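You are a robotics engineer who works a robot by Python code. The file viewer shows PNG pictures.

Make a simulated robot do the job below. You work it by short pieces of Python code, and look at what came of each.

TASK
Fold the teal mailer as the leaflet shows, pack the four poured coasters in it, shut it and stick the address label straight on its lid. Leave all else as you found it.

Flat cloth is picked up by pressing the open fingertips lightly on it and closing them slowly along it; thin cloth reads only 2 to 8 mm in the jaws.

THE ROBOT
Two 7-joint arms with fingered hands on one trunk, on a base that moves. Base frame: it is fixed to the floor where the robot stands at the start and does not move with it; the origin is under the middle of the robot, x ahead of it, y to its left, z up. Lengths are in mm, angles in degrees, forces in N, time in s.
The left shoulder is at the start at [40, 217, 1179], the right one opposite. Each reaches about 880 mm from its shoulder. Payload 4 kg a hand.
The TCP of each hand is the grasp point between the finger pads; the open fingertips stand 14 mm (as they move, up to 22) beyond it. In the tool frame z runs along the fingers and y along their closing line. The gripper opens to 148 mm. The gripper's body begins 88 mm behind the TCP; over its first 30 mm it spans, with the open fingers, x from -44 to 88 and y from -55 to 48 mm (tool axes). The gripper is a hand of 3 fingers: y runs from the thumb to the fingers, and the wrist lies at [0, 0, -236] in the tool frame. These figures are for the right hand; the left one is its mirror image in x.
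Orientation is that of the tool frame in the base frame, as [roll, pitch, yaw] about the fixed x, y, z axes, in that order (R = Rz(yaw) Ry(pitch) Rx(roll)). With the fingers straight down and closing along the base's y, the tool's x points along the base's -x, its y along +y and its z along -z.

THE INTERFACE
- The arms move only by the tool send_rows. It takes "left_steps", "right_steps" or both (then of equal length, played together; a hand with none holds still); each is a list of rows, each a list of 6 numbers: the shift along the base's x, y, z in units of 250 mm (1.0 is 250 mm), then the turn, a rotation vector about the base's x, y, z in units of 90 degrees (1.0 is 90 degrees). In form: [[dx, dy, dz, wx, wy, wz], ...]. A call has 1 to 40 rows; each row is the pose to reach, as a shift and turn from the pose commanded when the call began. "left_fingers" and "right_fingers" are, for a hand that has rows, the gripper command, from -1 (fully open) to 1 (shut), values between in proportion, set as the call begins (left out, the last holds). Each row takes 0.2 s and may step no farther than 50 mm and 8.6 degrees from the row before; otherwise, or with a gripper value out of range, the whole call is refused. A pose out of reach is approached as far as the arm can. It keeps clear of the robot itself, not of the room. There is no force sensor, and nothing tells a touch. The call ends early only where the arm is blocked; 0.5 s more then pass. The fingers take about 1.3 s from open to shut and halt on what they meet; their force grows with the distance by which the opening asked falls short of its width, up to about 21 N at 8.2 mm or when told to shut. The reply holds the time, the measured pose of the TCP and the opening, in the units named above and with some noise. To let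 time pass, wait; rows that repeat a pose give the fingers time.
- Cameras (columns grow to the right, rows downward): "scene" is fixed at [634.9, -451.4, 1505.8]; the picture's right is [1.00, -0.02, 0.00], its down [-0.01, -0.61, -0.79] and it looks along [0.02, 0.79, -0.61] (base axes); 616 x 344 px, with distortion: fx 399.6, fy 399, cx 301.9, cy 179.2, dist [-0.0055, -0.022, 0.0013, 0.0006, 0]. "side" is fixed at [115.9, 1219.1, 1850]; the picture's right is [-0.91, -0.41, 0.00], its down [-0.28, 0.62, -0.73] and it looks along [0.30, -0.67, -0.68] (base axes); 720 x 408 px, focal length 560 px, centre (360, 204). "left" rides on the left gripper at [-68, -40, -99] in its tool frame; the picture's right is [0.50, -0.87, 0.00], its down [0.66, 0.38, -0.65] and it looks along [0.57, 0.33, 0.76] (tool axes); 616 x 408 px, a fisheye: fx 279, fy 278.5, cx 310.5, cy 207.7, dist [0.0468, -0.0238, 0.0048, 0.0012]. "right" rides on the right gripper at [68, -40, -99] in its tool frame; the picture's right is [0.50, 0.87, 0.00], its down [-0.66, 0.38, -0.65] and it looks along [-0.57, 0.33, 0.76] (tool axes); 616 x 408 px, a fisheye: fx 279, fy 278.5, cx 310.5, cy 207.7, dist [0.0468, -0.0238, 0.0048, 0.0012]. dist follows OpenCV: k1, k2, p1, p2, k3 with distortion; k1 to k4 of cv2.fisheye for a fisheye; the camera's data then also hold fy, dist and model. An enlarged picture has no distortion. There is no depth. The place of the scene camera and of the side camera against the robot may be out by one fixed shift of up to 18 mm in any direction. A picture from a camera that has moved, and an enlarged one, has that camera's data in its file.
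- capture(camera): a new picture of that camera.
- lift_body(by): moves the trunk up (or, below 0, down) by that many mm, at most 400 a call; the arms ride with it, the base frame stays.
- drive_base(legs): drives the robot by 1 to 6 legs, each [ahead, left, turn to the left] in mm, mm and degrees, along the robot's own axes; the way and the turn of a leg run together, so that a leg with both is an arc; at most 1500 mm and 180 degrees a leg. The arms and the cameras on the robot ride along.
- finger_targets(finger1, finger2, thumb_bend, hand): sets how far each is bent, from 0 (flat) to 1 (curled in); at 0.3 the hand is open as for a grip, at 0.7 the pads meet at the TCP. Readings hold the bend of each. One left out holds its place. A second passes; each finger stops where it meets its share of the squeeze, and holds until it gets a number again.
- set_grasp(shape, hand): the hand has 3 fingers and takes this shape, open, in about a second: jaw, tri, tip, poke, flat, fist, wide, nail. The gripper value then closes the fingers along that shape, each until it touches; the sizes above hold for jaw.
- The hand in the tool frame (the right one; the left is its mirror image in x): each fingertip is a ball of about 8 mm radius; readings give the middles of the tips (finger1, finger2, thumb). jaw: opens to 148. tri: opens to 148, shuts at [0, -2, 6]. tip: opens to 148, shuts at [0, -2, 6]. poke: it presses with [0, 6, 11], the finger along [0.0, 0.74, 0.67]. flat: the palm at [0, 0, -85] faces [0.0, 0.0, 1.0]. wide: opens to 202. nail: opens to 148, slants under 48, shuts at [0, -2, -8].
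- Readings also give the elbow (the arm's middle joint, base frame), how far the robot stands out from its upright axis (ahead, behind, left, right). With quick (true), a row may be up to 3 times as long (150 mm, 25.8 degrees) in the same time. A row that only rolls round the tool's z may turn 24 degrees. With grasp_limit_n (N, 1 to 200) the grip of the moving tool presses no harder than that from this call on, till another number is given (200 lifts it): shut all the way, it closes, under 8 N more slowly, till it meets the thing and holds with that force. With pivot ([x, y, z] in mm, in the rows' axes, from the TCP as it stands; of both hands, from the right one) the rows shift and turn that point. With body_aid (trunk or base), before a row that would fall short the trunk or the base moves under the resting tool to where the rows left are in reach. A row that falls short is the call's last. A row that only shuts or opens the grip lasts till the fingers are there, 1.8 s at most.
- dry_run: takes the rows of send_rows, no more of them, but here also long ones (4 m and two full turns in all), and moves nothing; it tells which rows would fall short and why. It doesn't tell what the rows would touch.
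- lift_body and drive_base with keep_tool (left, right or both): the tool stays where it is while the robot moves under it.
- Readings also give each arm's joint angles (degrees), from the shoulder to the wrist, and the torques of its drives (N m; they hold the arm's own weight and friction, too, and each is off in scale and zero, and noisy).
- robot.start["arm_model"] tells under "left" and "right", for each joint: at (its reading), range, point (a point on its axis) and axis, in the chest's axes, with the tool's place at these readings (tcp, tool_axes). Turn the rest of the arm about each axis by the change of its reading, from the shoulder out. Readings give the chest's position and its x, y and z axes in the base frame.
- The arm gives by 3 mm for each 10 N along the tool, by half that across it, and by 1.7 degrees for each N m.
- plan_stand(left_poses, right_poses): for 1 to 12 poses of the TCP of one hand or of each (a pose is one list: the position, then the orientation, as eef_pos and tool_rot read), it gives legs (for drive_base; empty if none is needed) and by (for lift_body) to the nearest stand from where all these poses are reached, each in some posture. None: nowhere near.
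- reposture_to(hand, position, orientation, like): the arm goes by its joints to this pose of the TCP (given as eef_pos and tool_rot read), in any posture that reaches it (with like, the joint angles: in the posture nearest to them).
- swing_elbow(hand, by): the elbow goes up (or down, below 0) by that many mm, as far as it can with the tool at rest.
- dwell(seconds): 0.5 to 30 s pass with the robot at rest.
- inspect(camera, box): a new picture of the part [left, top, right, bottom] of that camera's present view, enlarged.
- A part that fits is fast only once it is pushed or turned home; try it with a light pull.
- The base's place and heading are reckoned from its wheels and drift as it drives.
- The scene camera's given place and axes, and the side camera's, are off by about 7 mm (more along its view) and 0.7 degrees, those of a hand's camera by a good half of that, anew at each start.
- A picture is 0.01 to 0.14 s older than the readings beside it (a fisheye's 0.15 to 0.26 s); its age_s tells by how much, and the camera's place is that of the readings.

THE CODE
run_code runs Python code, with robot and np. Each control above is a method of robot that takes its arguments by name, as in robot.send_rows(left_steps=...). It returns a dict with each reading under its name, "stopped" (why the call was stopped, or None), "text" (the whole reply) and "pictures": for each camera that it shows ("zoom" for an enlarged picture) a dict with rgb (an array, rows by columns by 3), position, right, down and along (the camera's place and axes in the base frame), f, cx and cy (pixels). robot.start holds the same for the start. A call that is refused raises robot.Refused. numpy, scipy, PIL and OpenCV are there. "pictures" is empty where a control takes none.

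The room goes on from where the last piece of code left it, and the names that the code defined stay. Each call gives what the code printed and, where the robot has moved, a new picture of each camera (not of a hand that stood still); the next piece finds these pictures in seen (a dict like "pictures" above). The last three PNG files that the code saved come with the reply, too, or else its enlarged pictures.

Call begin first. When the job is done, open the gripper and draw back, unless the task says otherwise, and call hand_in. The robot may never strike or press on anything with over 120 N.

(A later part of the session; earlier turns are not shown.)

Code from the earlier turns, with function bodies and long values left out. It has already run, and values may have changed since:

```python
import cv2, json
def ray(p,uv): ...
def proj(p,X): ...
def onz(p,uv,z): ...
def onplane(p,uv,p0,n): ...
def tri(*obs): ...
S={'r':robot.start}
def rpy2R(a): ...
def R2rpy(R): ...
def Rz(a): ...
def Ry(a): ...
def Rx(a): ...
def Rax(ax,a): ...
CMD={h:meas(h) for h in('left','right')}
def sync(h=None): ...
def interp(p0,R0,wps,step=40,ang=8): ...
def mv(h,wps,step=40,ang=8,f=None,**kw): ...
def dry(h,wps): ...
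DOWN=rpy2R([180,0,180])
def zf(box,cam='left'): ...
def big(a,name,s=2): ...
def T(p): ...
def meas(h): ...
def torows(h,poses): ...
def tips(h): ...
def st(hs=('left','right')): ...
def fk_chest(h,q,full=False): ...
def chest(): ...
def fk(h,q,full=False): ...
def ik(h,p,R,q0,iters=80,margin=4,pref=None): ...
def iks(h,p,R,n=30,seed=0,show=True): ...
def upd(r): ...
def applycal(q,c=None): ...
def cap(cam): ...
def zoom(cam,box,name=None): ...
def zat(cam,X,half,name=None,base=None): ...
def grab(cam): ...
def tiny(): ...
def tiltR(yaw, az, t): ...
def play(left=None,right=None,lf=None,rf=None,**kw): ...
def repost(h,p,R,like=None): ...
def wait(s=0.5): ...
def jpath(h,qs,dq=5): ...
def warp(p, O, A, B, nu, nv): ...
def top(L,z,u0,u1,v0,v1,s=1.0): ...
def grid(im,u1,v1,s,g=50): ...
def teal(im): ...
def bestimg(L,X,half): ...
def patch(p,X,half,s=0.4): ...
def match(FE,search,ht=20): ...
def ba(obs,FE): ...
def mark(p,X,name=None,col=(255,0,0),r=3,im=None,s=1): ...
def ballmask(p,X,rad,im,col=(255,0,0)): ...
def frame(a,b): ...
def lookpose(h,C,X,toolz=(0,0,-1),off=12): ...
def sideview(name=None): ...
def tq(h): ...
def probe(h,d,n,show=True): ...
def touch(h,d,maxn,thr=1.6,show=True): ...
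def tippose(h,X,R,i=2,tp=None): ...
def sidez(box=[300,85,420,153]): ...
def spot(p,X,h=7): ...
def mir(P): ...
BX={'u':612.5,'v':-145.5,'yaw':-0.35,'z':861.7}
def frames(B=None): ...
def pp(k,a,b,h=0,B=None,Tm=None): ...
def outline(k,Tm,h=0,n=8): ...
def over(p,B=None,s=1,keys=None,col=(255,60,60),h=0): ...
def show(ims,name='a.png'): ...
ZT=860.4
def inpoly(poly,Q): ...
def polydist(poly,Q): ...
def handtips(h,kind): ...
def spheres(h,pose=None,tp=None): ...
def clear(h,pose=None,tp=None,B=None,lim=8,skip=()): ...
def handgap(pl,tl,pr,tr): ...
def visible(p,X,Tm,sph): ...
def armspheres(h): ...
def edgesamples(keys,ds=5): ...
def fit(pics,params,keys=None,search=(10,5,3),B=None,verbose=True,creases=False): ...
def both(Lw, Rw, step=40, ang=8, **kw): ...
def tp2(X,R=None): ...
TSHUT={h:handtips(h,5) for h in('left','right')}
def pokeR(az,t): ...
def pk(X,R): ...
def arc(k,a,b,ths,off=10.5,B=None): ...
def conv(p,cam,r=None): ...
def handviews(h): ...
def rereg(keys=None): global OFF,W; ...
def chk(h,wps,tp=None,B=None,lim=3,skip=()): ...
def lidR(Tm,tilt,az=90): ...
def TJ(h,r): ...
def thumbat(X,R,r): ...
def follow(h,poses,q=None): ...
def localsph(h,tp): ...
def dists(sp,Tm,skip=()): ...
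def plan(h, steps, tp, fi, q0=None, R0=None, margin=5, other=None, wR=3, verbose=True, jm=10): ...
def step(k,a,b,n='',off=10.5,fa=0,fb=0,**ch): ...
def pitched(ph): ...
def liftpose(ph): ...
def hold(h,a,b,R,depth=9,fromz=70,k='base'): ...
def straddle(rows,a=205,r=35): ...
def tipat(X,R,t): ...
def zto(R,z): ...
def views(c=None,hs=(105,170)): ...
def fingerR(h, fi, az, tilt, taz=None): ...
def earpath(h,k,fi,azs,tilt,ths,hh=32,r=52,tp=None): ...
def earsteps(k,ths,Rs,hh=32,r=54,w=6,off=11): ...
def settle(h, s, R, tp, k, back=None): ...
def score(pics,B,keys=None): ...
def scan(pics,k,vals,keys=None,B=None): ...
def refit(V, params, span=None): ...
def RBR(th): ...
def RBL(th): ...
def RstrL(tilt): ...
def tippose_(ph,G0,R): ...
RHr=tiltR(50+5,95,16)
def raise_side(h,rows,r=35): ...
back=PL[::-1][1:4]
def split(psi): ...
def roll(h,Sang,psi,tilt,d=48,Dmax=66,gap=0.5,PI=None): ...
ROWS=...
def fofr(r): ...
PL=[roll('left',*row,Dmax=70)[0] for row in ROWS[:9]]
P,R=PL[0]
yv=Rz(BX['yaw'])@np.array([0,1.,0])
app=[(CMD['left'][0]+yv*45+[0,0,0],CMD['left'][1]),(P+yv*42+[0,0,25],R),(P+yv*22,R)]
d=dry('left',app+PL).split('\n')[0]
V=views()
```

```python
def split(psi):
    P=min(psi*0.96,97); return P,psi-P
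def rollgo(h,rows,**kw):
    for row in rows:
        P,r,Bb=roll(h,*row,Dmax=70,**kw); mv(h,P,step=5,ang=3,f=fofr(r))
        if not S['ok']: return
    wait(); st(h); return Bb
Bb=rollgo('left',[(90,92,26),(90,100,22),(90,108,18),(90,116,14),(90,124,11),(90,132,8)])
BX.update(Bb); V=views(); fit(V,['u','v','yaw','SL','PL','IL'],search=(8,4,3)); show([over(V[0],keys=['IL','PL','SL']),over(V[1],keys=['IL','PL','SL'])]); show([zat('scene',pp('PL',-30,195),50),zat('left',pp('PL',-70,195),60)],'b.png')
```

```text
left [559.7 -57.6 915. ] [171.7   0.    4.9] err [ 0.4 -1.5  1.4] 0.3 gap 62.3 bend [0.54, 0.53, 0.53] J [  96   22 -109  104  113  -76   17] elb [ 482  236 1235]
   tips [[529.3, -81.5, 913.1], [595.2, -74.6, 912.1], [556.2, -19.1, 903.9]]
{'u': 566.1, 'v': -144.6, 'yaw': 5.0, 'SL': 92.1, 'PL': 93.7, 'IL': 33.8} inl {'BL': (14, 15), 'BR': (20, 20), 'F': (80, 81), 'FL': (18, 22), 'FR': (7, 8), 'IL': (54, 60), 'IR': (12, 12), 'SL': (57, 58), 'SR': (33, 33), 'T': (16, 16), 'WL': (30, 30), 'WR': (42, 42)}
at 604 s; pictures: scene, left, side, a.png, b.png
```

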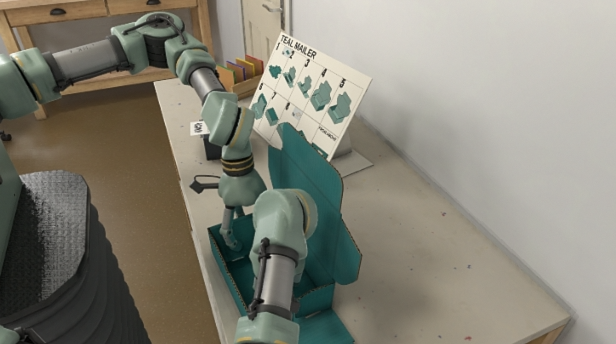

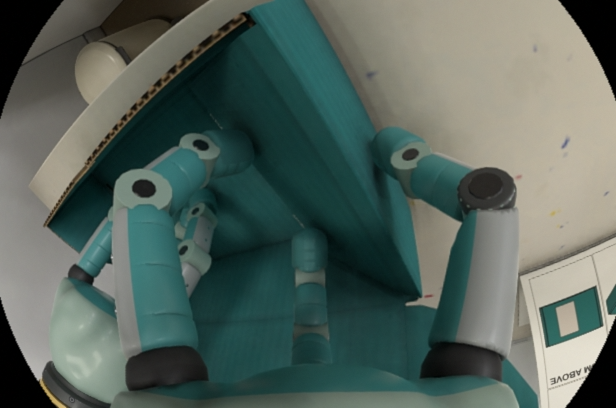

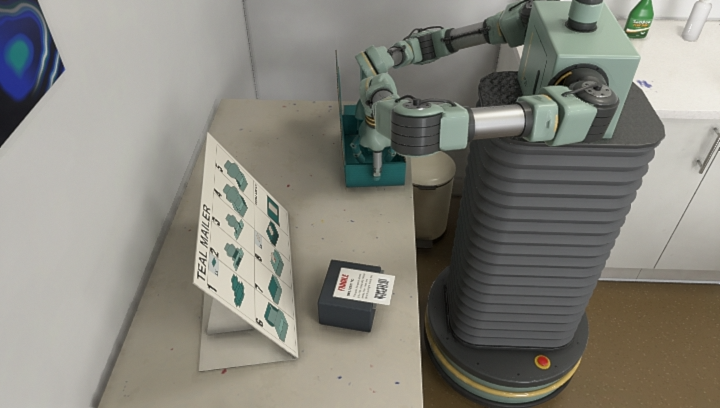

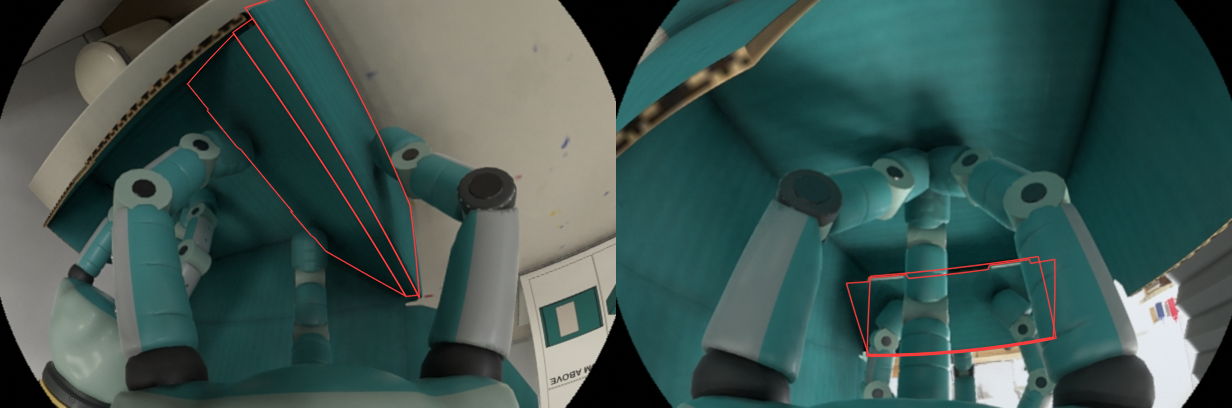

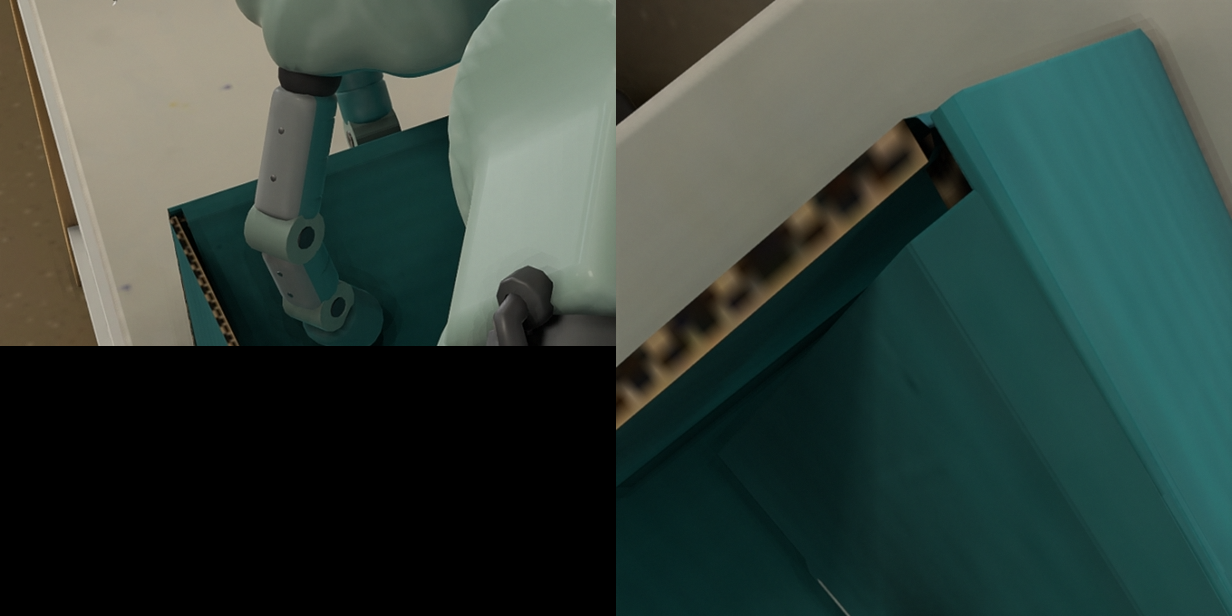

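```python
def split(psi):
    P=min(psi*0.96,93); return P,psi-P
Bb=rollgo('left',[(90,140,6),(90,148,4),(90,155,2),(90,162,1),(90,168,0),(90,174,0)])
def zin(h,s_,half=75):
    sg=1 if s_=='L' else -1; return zat(h,pp('base',0,108*sg,25),half)
i1=zin('right','L')
Bb=rollgo('left',[(90,180,0)])
play(left=[CMD['left']]*3,lf=1); wait(1); st('left')
i2=zin('right','L'); show([i1,i2])
```

```text
left [555.6 -41.6 896.9] [179.6   0.2   5. ] err [-1.2 -3.2  2.2] 0.4 gap 30.8 bend [0.67, 0.67, 0.61] J [  97   19 -113  102  115  -80   20] elb [ 486  214 1237]
   tips [[545.7, -55.1, 894.7], [567.5, -53.8, 894.2], [553.2, -18.3, 892.3]]
left [556.7 -41.3 896.8] [179.6   0.    4.9] err [ 0.1 -6.3  3.5] 0.4 gap 28.1 bend [0.7, 0.7, 0.62] J [  97   19 -113  102  115  -80   20] elb [ 484  211 1237]
   tips [[551.8, -55.4, 895.7], [565.6, -55.1, 895.8], [555.2, -20.7, 891.1]]
left [556.6 -40.9 896.7] [179.6   0.    4.9] err [ 0.1 -5.8  3.4] 0.4 gap 27.4 bend [0.7, 0.7, 0.62] J [  97   19 -113  102  115  -80   20] elb [ 484  211 1237]
   tips [[552.2, -54.4, 895.0], [563.9, -53.5, 896.2], [555.1, -20.3, 891.0]]
at 614 s; pictures: scene, left, side, a.png
```

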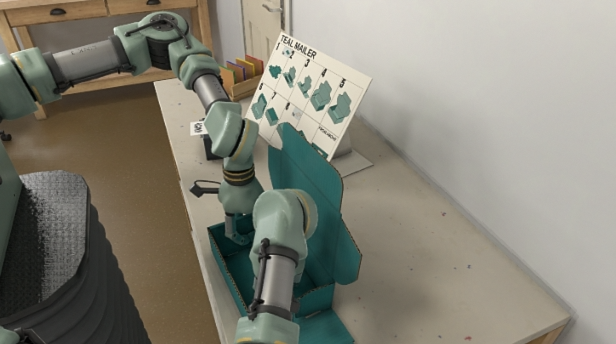

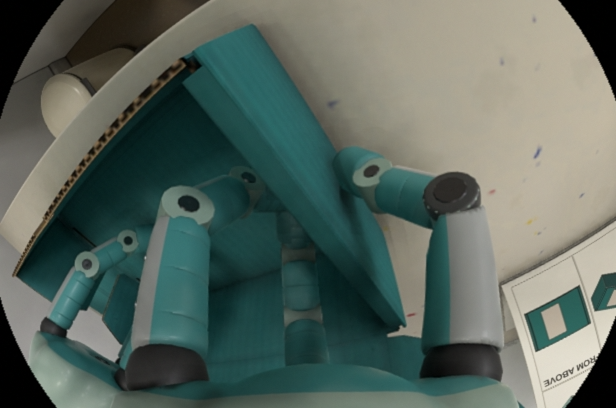

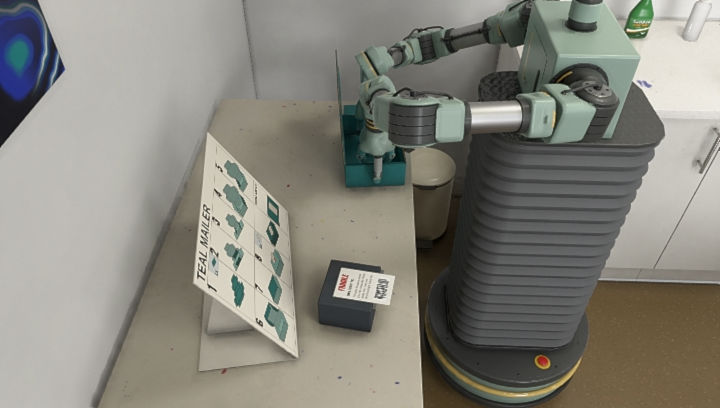

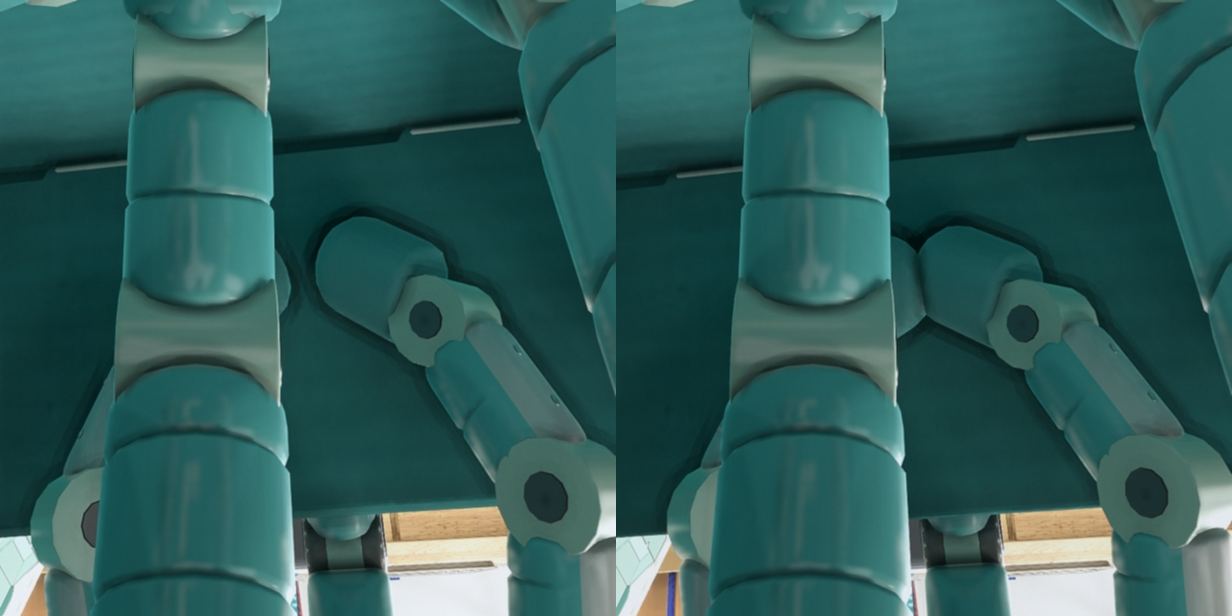

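```python
BX.update(SL=90,PL=95,IL=73,B=88); V=views(); scan(V,'B',np.arange(82,94,1.)); fit(V,['u','v','yaw','SL','PL','IL','B','F'],search=(6,3))
def tobox(X): Tm=frames(); return (np.array(X)-Tm['base'][1])@Tm['base'][0]
print(tobox(tips('left')))
for uv in[(413,131),(519,120),(55,171)]:
    print(tobox(onz(i1,uv,864.5)))
for uv in[(412,138),(517,127),(62,176)]:
    print(tobox(onz(i2,uv,864.5)))
print(tobox(pp('IL',40,272.5)),tobox(pp('IL',40,199)))
show([zat('left',pp('base',-70,108,30),90),zat('scene',pp('base',-50,108,30),50)]); print(tq('left'),tq('right'))
```

```text
{'u': 566.2, 'v': -144.3, 'yaw': 4.9, 'SL': 90.2, 'PL': 119.7, 'IL': 47.3, 'B': 85.8, 'F': 91.4} inl {'BL': (9, 10), 'BR': (28, 35), 'F': (84, 84), 'FL': (4, 4), 'FR': (11, 14), 'IL': (25, 27), 'IR': (14, 14), 'SL': (70, 70), 'SR': (36, 36), 'T': (89, 89), 'WL': (53, 56), 'WR': (70, 70)}
[[ -6.3  90.7  33.3]
 [  5.5  90.7  34.5]
 [ -0.4 124.5  29.3]]
[-30.8  85.5   2.8]
[-53.5  85.8   2.8]
[50.4 85.8  2.8]
[-30.6  89.5   2.8]
[-53.5  89.7   2.8]
[49.7 89.3  2.8]
[40.  95.3 -1.1] [ 40.  111.7  70.5]
[13.3  2.   1.5  1.4  0.2 -1.   0.1] [11.8  3.7  0.1 -0.7 -0.6 -0.8 -0. ]
at 614 s; pictures: a.png
```

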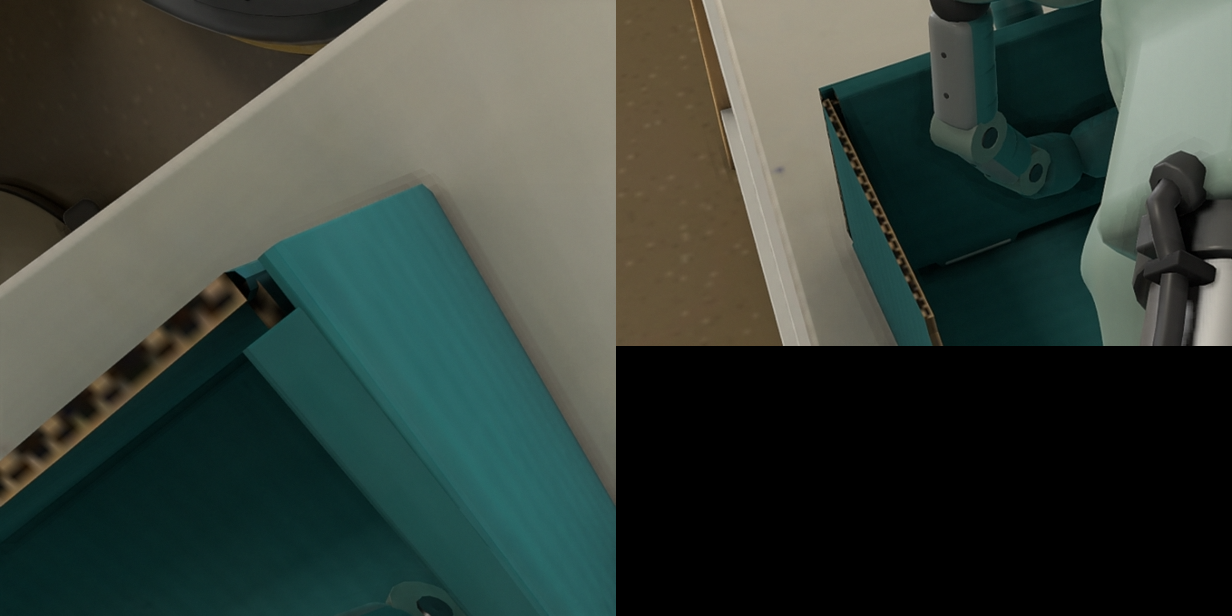

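```python
def rock(h,deg,dv=0,dz=0):
    sg=1 if h=='left' else -1; P,R=CMD[h]; c=P+R@np.array(S['r'][h+'_fingertips'][2]); Rb=Rz(BX['yaw']); Q=Rax(Rb@[1,0,0],-deg*sg)
    mv(h,(c+Q@(P-c)+Rb@[0,dv*sg,dz],Q@R),step=2,ang=1.5); wait()
    print(tobox(tips(h)).round(1).tolist(),'err',meas(h)[0]-CMD[h][0],S['r'][h+'_finger_gap'])
def bead(p,sg=1):
    a=p['rgb'].astype(int); m=(a[...,0]>48)&(a[...,1]-a[...,0]<32)
    return m
rock('left',5,dv=-2); i1=zat('right',pp('base',-40,100,3),40)
rock('left',5); i2=zat('right',pp('base',-40,100,3),40)
def slots(p,sg=1,im=None):
    im=p['rgb'].copy() if im is None else im
    for a in(-40,40):
        Q=[pp('base',a+x,sg*y,1.2) for x,y in((-15.5,110),(15.5,110),(15.5,114),(-15.5,114))]; cv2.polylines(im,[np.round(proj(p,Q)).astype(np.int32)],True,(255,60,60),1)
    return im
show([slots(i1),slots(i2)])
```

```text
[[-8.1, 95.6, 35.0], [3.9, 95.7, 33.3], [-2.6, 124.2, 28.5]] err [-2.  -2.3  0.8] 26.9
[[-6.9, 99.5, 35.4], [4.9, 99.1, 35.9], [-0.1, 124.6, 27.7]] err [-0.5 -0.9 -0.8] 26.6
at 618 s; pictures: scene, left, side, a.png
```

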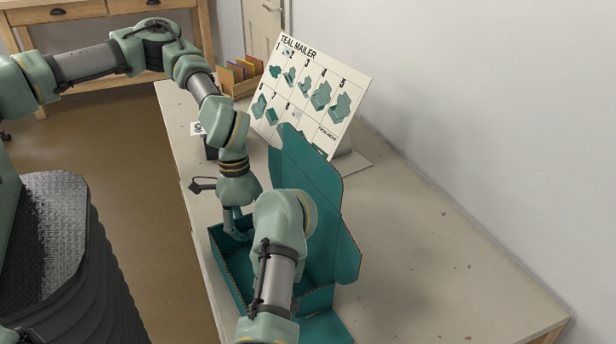

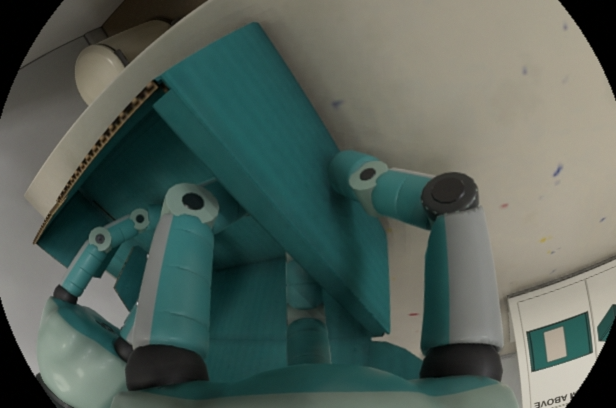

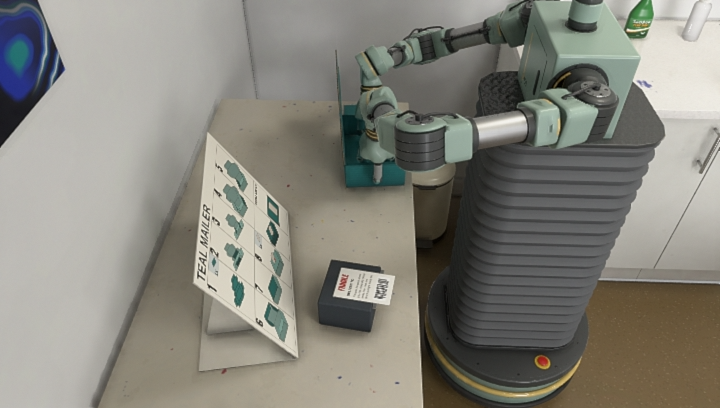

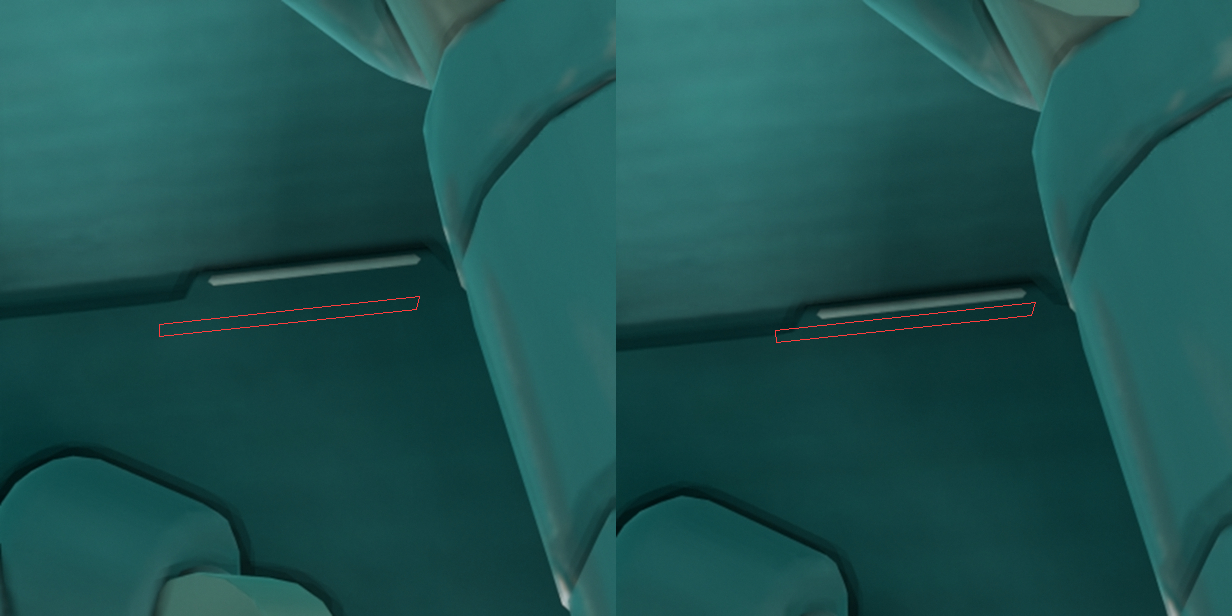

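```python
rock('left',4); i1=zat('right',pp('base',-40,100,3),40)
rock('left',3); i2=zat('right',pp('base',-40,100,3),40)
show([slots(i1),slots(i2)]); st('left')
```

```text
[[-7.3, 100.3, 36.1], [4.3, 99.5, 37.0], [-1.4, 123.3, 28.0]] err [-0.7 -1.4 -1. ] 25.6
[[-7.0, 105.2, 35.3], [4.3, 105.9, 35.3], [-0.6, 124.0, 27.1]] err [-0.8  1.4 -2.4] 23.5
left [555.8 -33.6 896.2] [163.2   0.    5. ] err [-0.8  1.4 -2.4] 0.2 gap 23.5 bend [0.72, 0.72, 0.64] J [  90   32 -106  108  106  -68   11] elb [ 460  288 1202]
   tips [[550.3, -40.1, 897.0], [561.5, -38.5, 897.0], [555.0, -20.8, 888.8]]
at 621 s; pictures: scene, left, side, a.png
```

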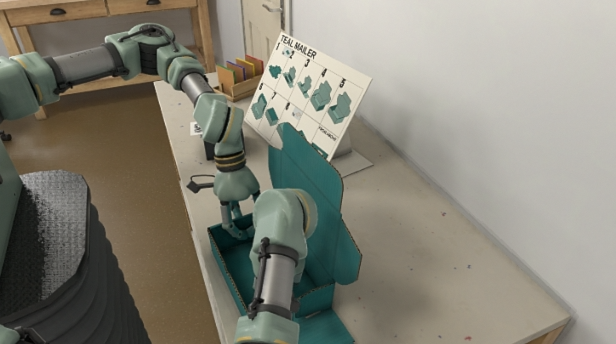

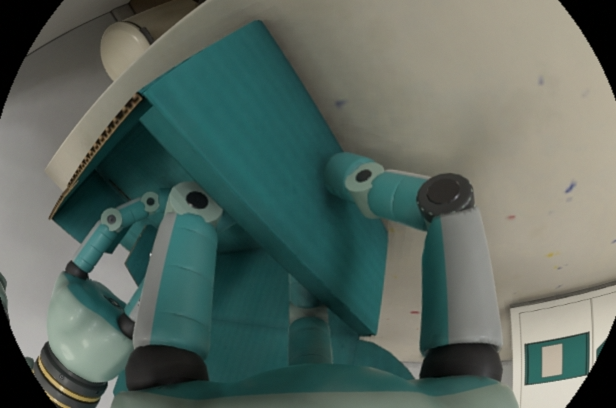

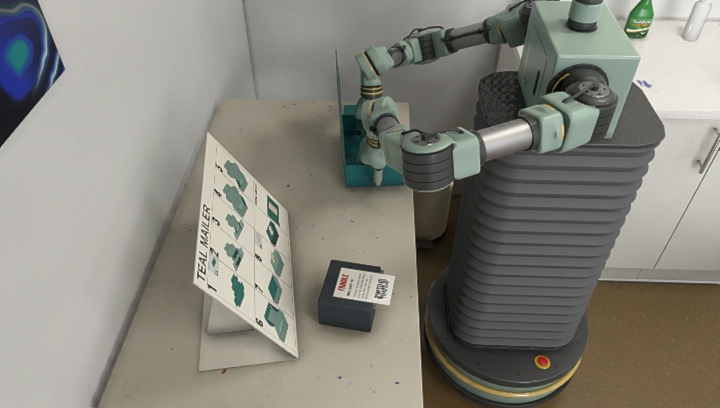

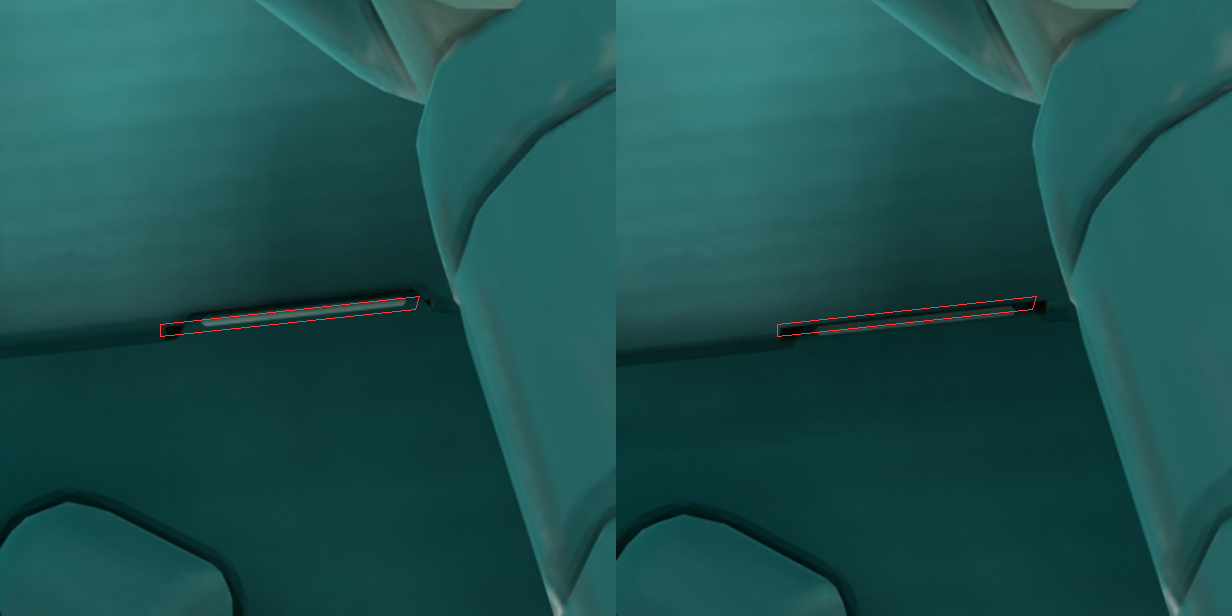

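```python
rock('left',-9,dv=1.5,dz=-1); i1=zat('right',pp('base',-40,100,3),40)
for f in (0.75,0.6,0.4): play(left=[CMD['left']]*2,lf=f)
wait(1); st('left'); i2=zat('right',pp('base',-40,100,3),40); i3=zat('right',pp('base',40,100,3),40)
show([slots(i1),slots(i2)]); show([slots(i3)],'b.png')
```

```text
[[-6.6, 102.5, 34.2], [4.5, 102.9, 34.6], [-0.1, 122.6, 27.9]] err [ 0.  -1.5 -0.5] 22.7
left [556.6 -33.8 895.1] [171.8   0.    5.2] err [ 0.1  0.8 -0.4] 0.3 gap 42.4 bend [0.58, 0.58, 0.58] J [  94   26 -110  106  110  -74   16] elb [ 473  254 1220]
   tips [[532.4, -52.5, 892.1], [584.1, -47.7, 892.2], [554.0, -5.4, 885.1]]
at 628 s; pictures: scene, left, side, a.png, b.png
```

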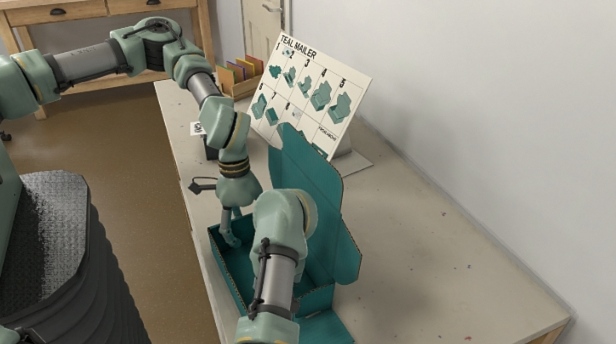

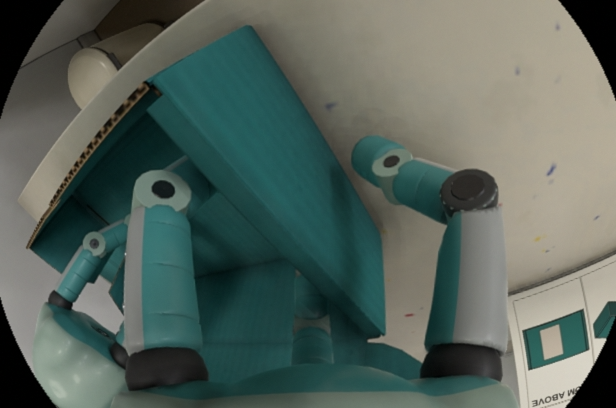

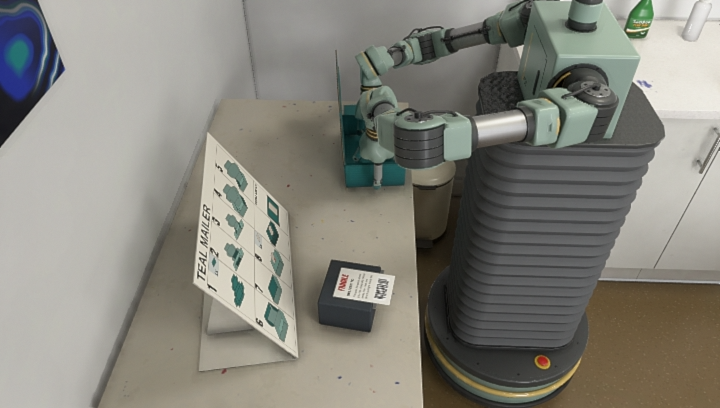

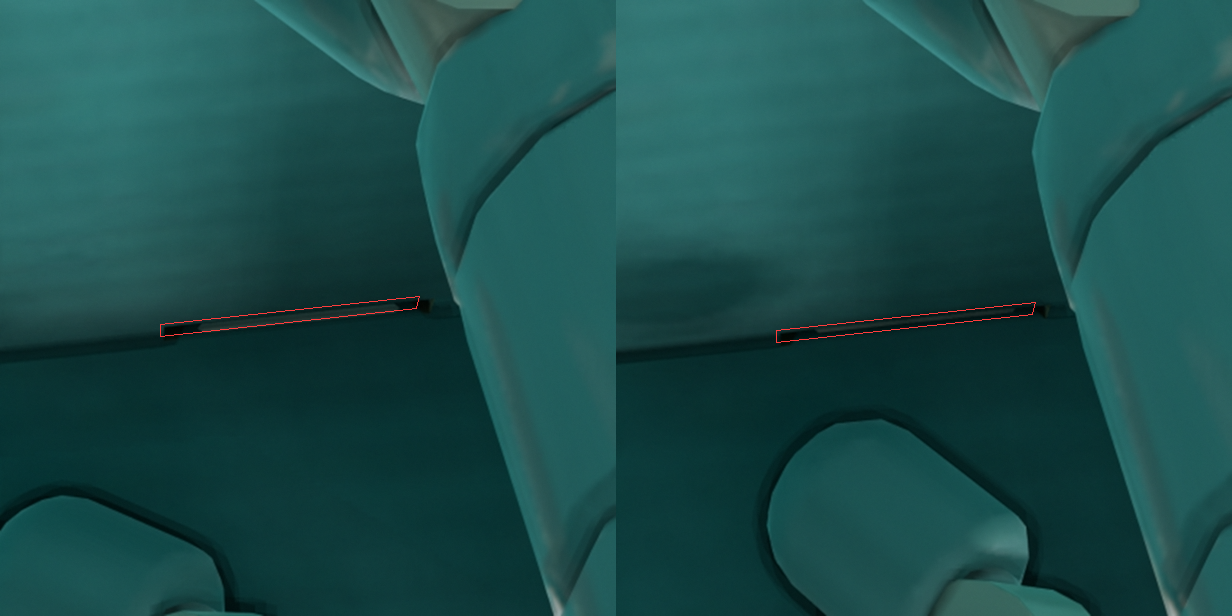

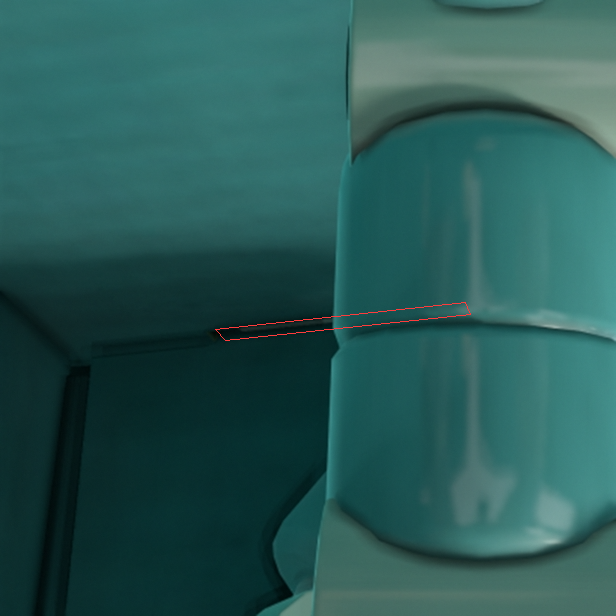

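```python
mv('right',[pk(tips('right')[2]+[0,-5,45],RHr),pk(pp('base',-10,-50,135),RHr),((520,-330,1020),tiltR(25,80,15))],step=20); play(right=[CMD['right']],rf=-1); wait(1)
BX.update(SL=89,PL=92,IL=89); V=views(); fit(V,['u','v','yaw','SL','B','F','FR','BR'],search=(6,3))
Rg=Rz(-180+BX['yaw'])@DOWN; G=pp('base',10,113,40)
mv('left',(G,Rg),step=5); play(left=[CMD['left']]*3,lf=1,grasp_limit_n=10); wait(1); st('left')
c0=np.array([BX['u'],BX['v'],0]); c1=np.array([560,-75,0.]); dy=-BX['yaw']
w=[(c0+(c1-c0)*t+Rz(dy*t)@(G-c0)+[0,0,1],Rz(dy*t)@Rg) for t in np.linspace(0,1,9)]
mv('left',w,step=6); wait()
play(left=[CMD['left']]*3,lf=0.4,grasp_limit_n=200); mv('left',(CMD['left'][0]+[0,0,75],CMD['left'][1]),step=15)
BX.update(u=560,v=-75,yaw=0); V=views(); fit(V,['u','v','yaw','SL','B','F','FR','BR'],search=(12,6,3)); show([over(V[1]),over(V[3])])
```

```text
{'u': 567.4, 'v': -145.4, 'yaw': 5.0, 'SL': 87.9, 'B': 85.9, 'F': 90.4, 'FR': 83.0, 'BR': 97.7} inl {'BL': (7, 9), 'BR': (29, 30), 'F': (87, 87), 'FL': (10, 11), 'FR': (47, 53), 'IL': (16, 21), 'IR': (37, 38), 'SL': (66, 66), 'SR': (54, 54), 'T': (90, 90), 'WL': (97, 97), 'WR': (79, 79)}
left [566.2 -32.3 900.3] [180.   -0.1   5.2] err [-1.3 -0.4 -1.4] 0.3 gap 11.2 bend [0.7, 0.71, 0.65] J [  97   20 -113  101  116  -81   18] elb [ 486  222 1239]
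   tips [[559.4, -38.0, 895.7], [572.3, -36.7, 895.6], [564.2, -15.8, 894.6]]
{'u': 559.8, 'v': -72.1, 'yaw': 0.3, 'SL': 87.6, 'B': 86.0, 'F': 89.9, 'FR': 85.1, 'BR': 93.2} inl {'BL': (14, 17), 'BR': (40, 41), 'F': (116, 116), 'FL': (7, 8), 'FR': (48, 50), 'IL': (39, 50), 'IR': (57, 64), 'SL': (72, 72), 'SR': (31, 31), 'T': (82, 82), 'WL': (93, 93), 'WR': (51, 51)}
at 647 s; pictures: scene, right, left, side, a.png
```

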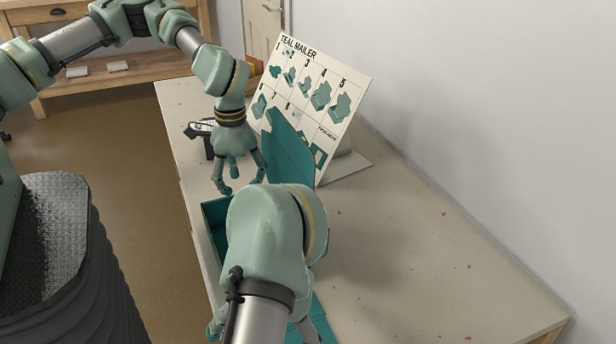

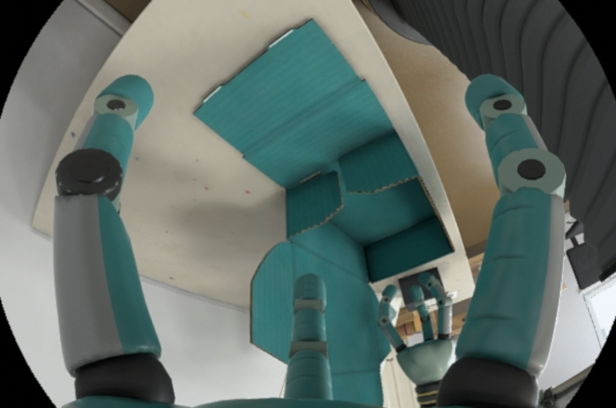

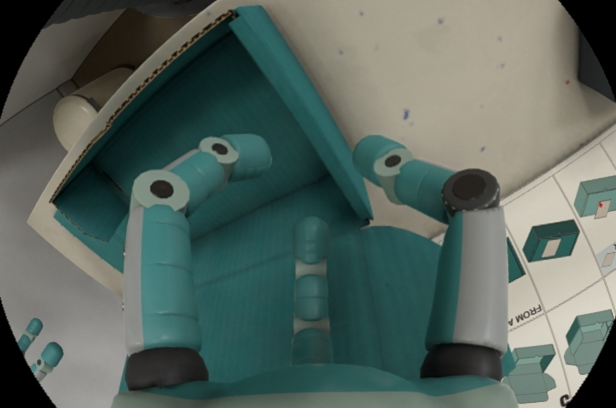

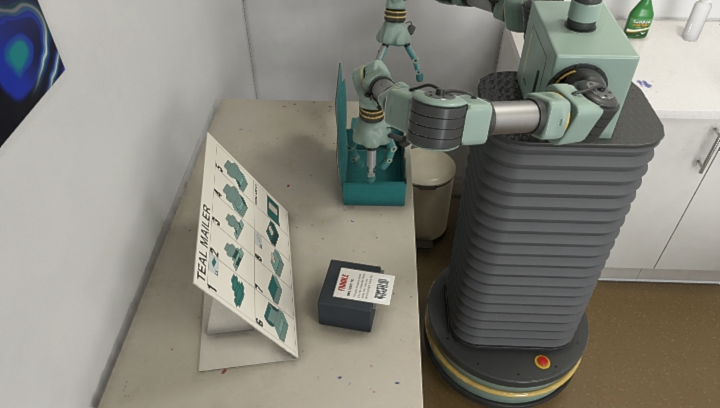

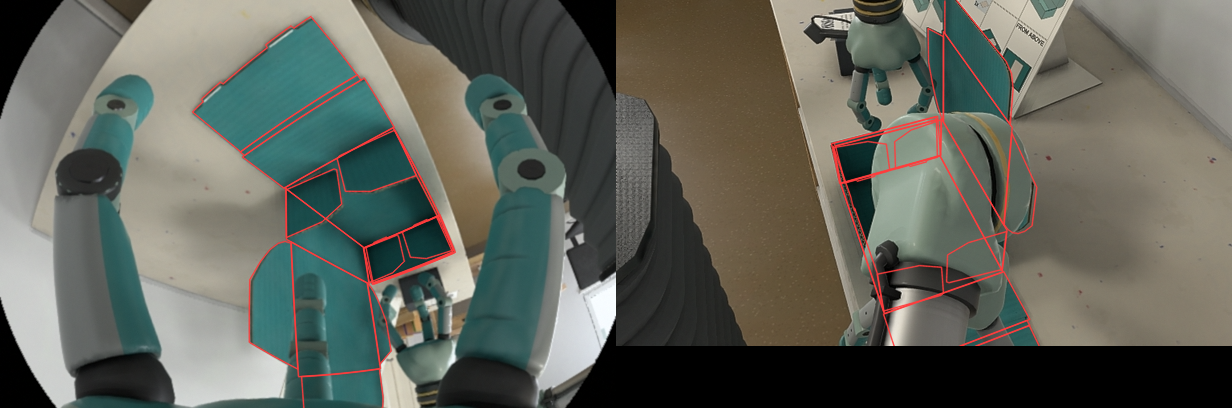

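```python
yw=BX['yaw']
RLp=Rz(-270+yw)@DOWN; G=pp('F',-76.3-44,18,0); G0=G+Rz(yw)@[-2,0,6]
w=[(CMD['left'][0]+[-40,-30,10],Rz(-225)@DOWN),(G0+[0,0,70],RLp),(G0,RLp)]
print(chk('left',w,TJ('left',25),lim=6),dry('left',w).split('\n')[0])
mv('left',w[:2],f=0.55,step=25); mv('left',w[2:],step=12); wait()
def RstrR(tilt): return tiltR(yw,90+yw,tilt)
XR=pp('base',-35,-300,0); XR[2]=ZT+14
w=[thumbat(XR+[0,-10,70],RstrR(35),35),thumbat(XR,RstrR(50),35)]
print(chk('right',w,TJ('right',35),lim=8),dry('right',w).split('\n')[0])
mv('right',w,f=0.26,step=20); st('right')
BX0=dict(BX); piv=pp('base',77.5,0,-1.2)
play(left=[CMD['left']]*3,lf=1); wait()
mv('left',[tippose_(p,G0,RLp) for p in range(2,18,3)],step=6); wait(); st('left')
BX.update(pitched(17)[0]); BX['roll']=0
V=views(); fit(V,['u','v','z','yaw','pitch','roll','SR','B','F'],search=(12,8,5,3)); show([over(V[1]),over(V[3])]); print(pp('IR',-35,-269),tips('right')[2])
```

```text
{'F': ('1D!', 4, [481.0, -55.0, 941.0])} every row is in reach
{'table': ('tD!', 5, [527.0, -354.0, 905.0])} every row is in reach
right [ 527.9 -355.   904.9] [ 130.1   -0.3 -179.6] err [ 1.3 -0.6 -0.2] 0.3 gap 53.3 bend [0.55, 0.55, 0.56] J [ 42  63 -50  96 142 -83 -52] elb [ 263 -626 1083]
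   tips [[497.6, -340.2, 914.9], [557.8, -340.2, 914.1], [527.6, -373.2, 872.9]]
left [502.  -54.7 953.4] [162.9   0.1 -89.5] err [-1.2 -0.3 -1.6] 0.2 gap 3.3 bend [0.71, 0.71, 0.68] J [  92   19  -97   99  140 -104  -68] elb [ 488  215 1212]
   tips [[496.7, -49.7, 949.5], [496.4, -60.2, 949.9], [510.4, -53.8, 945.7]]
{'u': 564.9, 'v': -69.7, 'z': 885.2, 'yaw': 0.3, 'pitch': 17.6, 'roll': -0.1, 'SR': -0.1, 'B': 86.2, 'F': 89.8} inl {'BL': (7, 7), 'BR': (119, 120), 'F': (67, 67), 'FL': (1, 1), 'FR': (51, 53), 'IL': (21, 21), 'IR': (69, 69), 'SL': (32, 32), 'SR': (46, 47), 'T': (115, 117), 'WL': (109, 110), 'WR': (111, 116)}
[ 533.1 -338.9  895.9] [ 527.5 -373.3  873.1]
at 660 s; pictures: scene, right, left, side, a.png
```

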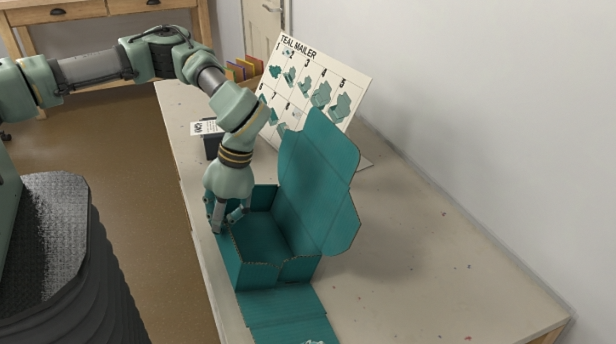

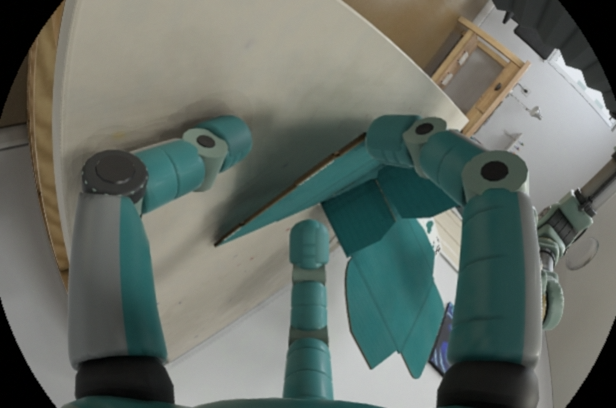

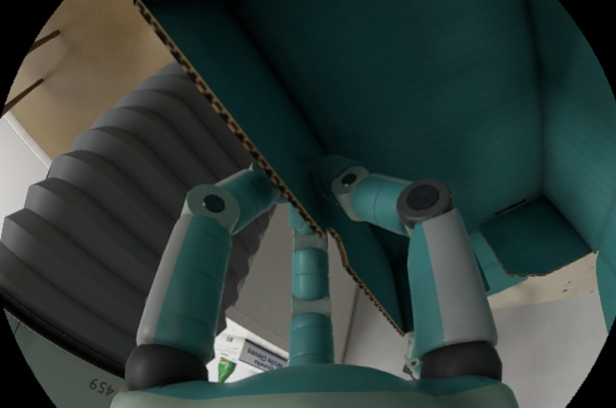

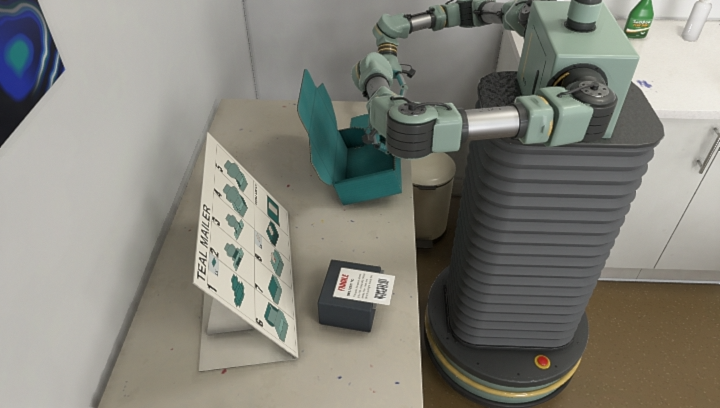

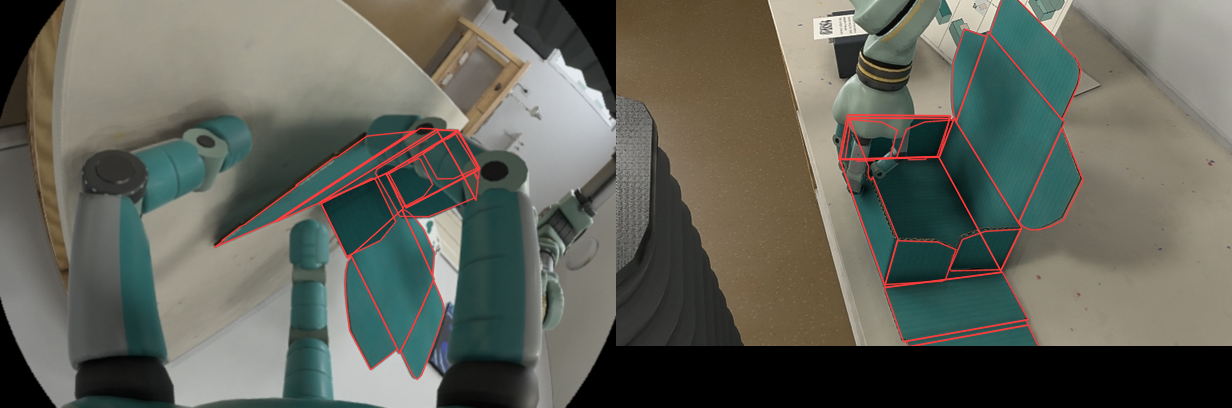

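```python
X1=pp('base',-30,-245,0,B=BX0); X1[2]=ZT+17
w=[thumbat(XR+[2,10,4],RstrR(54),35),thumbat(X1,RstrR(58),35)]
mv('right',w,step=8); st('right')
mv('left',[tippose_(p,G0,RLp) for p in (14,11,8,5,2,0.3)],step=6); wait()
play(left=[CMD['left']]*3,lf=0.5); mv('left',(CMD['left'][0]+[0,0,65],RLp),step=15)
BX.update(BX0); BX.update(pitch=0,roll=0,SR=10,v=-70)
RH=tiltR(-232,-90,13); Ph=pk(pp('base',0,18,10.5),RH); print(clear('left',Ph,TSHUT['left'],lim=15))
hold('left',0,18,RH,depth=7,fromz=105); st()
V=views(); fit(V,['u','v','yaw','SR','PR','B','F'],search=(10,5,3))
PL=raise_side('right',[(14,4,-28,240,72),(24,5,-25,232,82),(36,5,-20,226,88),(50,5,-15,224,92),(64,5,-12,224,98),(78,5,-10,224,103),(90,5,-10,224,108)])
d=dry('right',PL).split('\n')[0]; print(d); show([over(V[1]),over(V[3])])
```

```text
right [ 531.7 -303.5  909.7] [ 122.2   -0.2 -179.5] err [ 0.5  0.4 -0.6] 0.3 gap 54.0 bend [0.55, 0.55, 0.56] J [ 39  59 -48  97 143 -78 -53] elb [ 271 -609 1054]
   tips [[500.4, -289.0, 922.2], [561.6, -288.6, 921.5], [531.6, -317.1, 875.5]]
{'base': ('tD!', 0), 'SL': ('cam', 9), 'PL': ('cam', 9), 'IL': ('cam', 11), 'table': ('tD!', 2)}
left [559.5 -52.  877.1] [172.  -10.4 -51.3] err [-0.2 -1.4  6.1] 0.2 gap 0.0 bend [0.71, 0.7, 0.7] J [ 82  28 -97 103 107 -81 -42] elb [ 465  264 1157]
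   tips [[553.7, -51.5, 871.0], [560.5, -59.4, 872.9], [563.0, -50.6, 871.2]]
right [ 531.2 -304.4  910.1] [ 122.2   -0.2 -179.5] err [-0.1 -0.6 -0.2] 0.3 gap 54.5 bend [0.55, 0.55, 0.55] J [ 39  59 -48  96 143 -78 -53] elb [ 274 -608 1053]
   tips [[499.9, -290.0, 922.6], [561.1, -289.6, 921.9], [531.2, -317.6, 878.0]]
{'u': 562.4, 'v': -69.7, 'yaw': 1.1, 'SR': 9.4, 'PR': 3.9, 'B': 85.8, 'F': 89.6} inl {'BL': (6, 6), 'BR': (80, 81), 'F': (85, 91), 'FL': (7, 7), 'FR': (57, 57), 'IL': (30, 30), 'IR': (73, 75), 'SL': (51, 51), 'SR': (52, 52), 'T': (87, 87), 'WL': (69, 69), 'WR': (87, 89)}
14 {'IR': ('tM', 0)} (178, '2P', '2D!')
24 {'IR': ('tD!', 0)} (166, '2P', '2D!')
36 {'IR': ('tD!', 0)} (149, '2P', '2D!')
50 {'IR': ('tD!', 0)} (129, '2P', '2D!')
64 {'IR': ('tD!', 0)} (108, '2P', '2D!')
78 {'IR': ('tD!', 0)} (83, '2P', '2D!')
90 {'IR': ('tD!', 0)} (60, '2P', '2D!')
every row is in reach
at 674 s; pictures: scene, right, left, side, a.png
```

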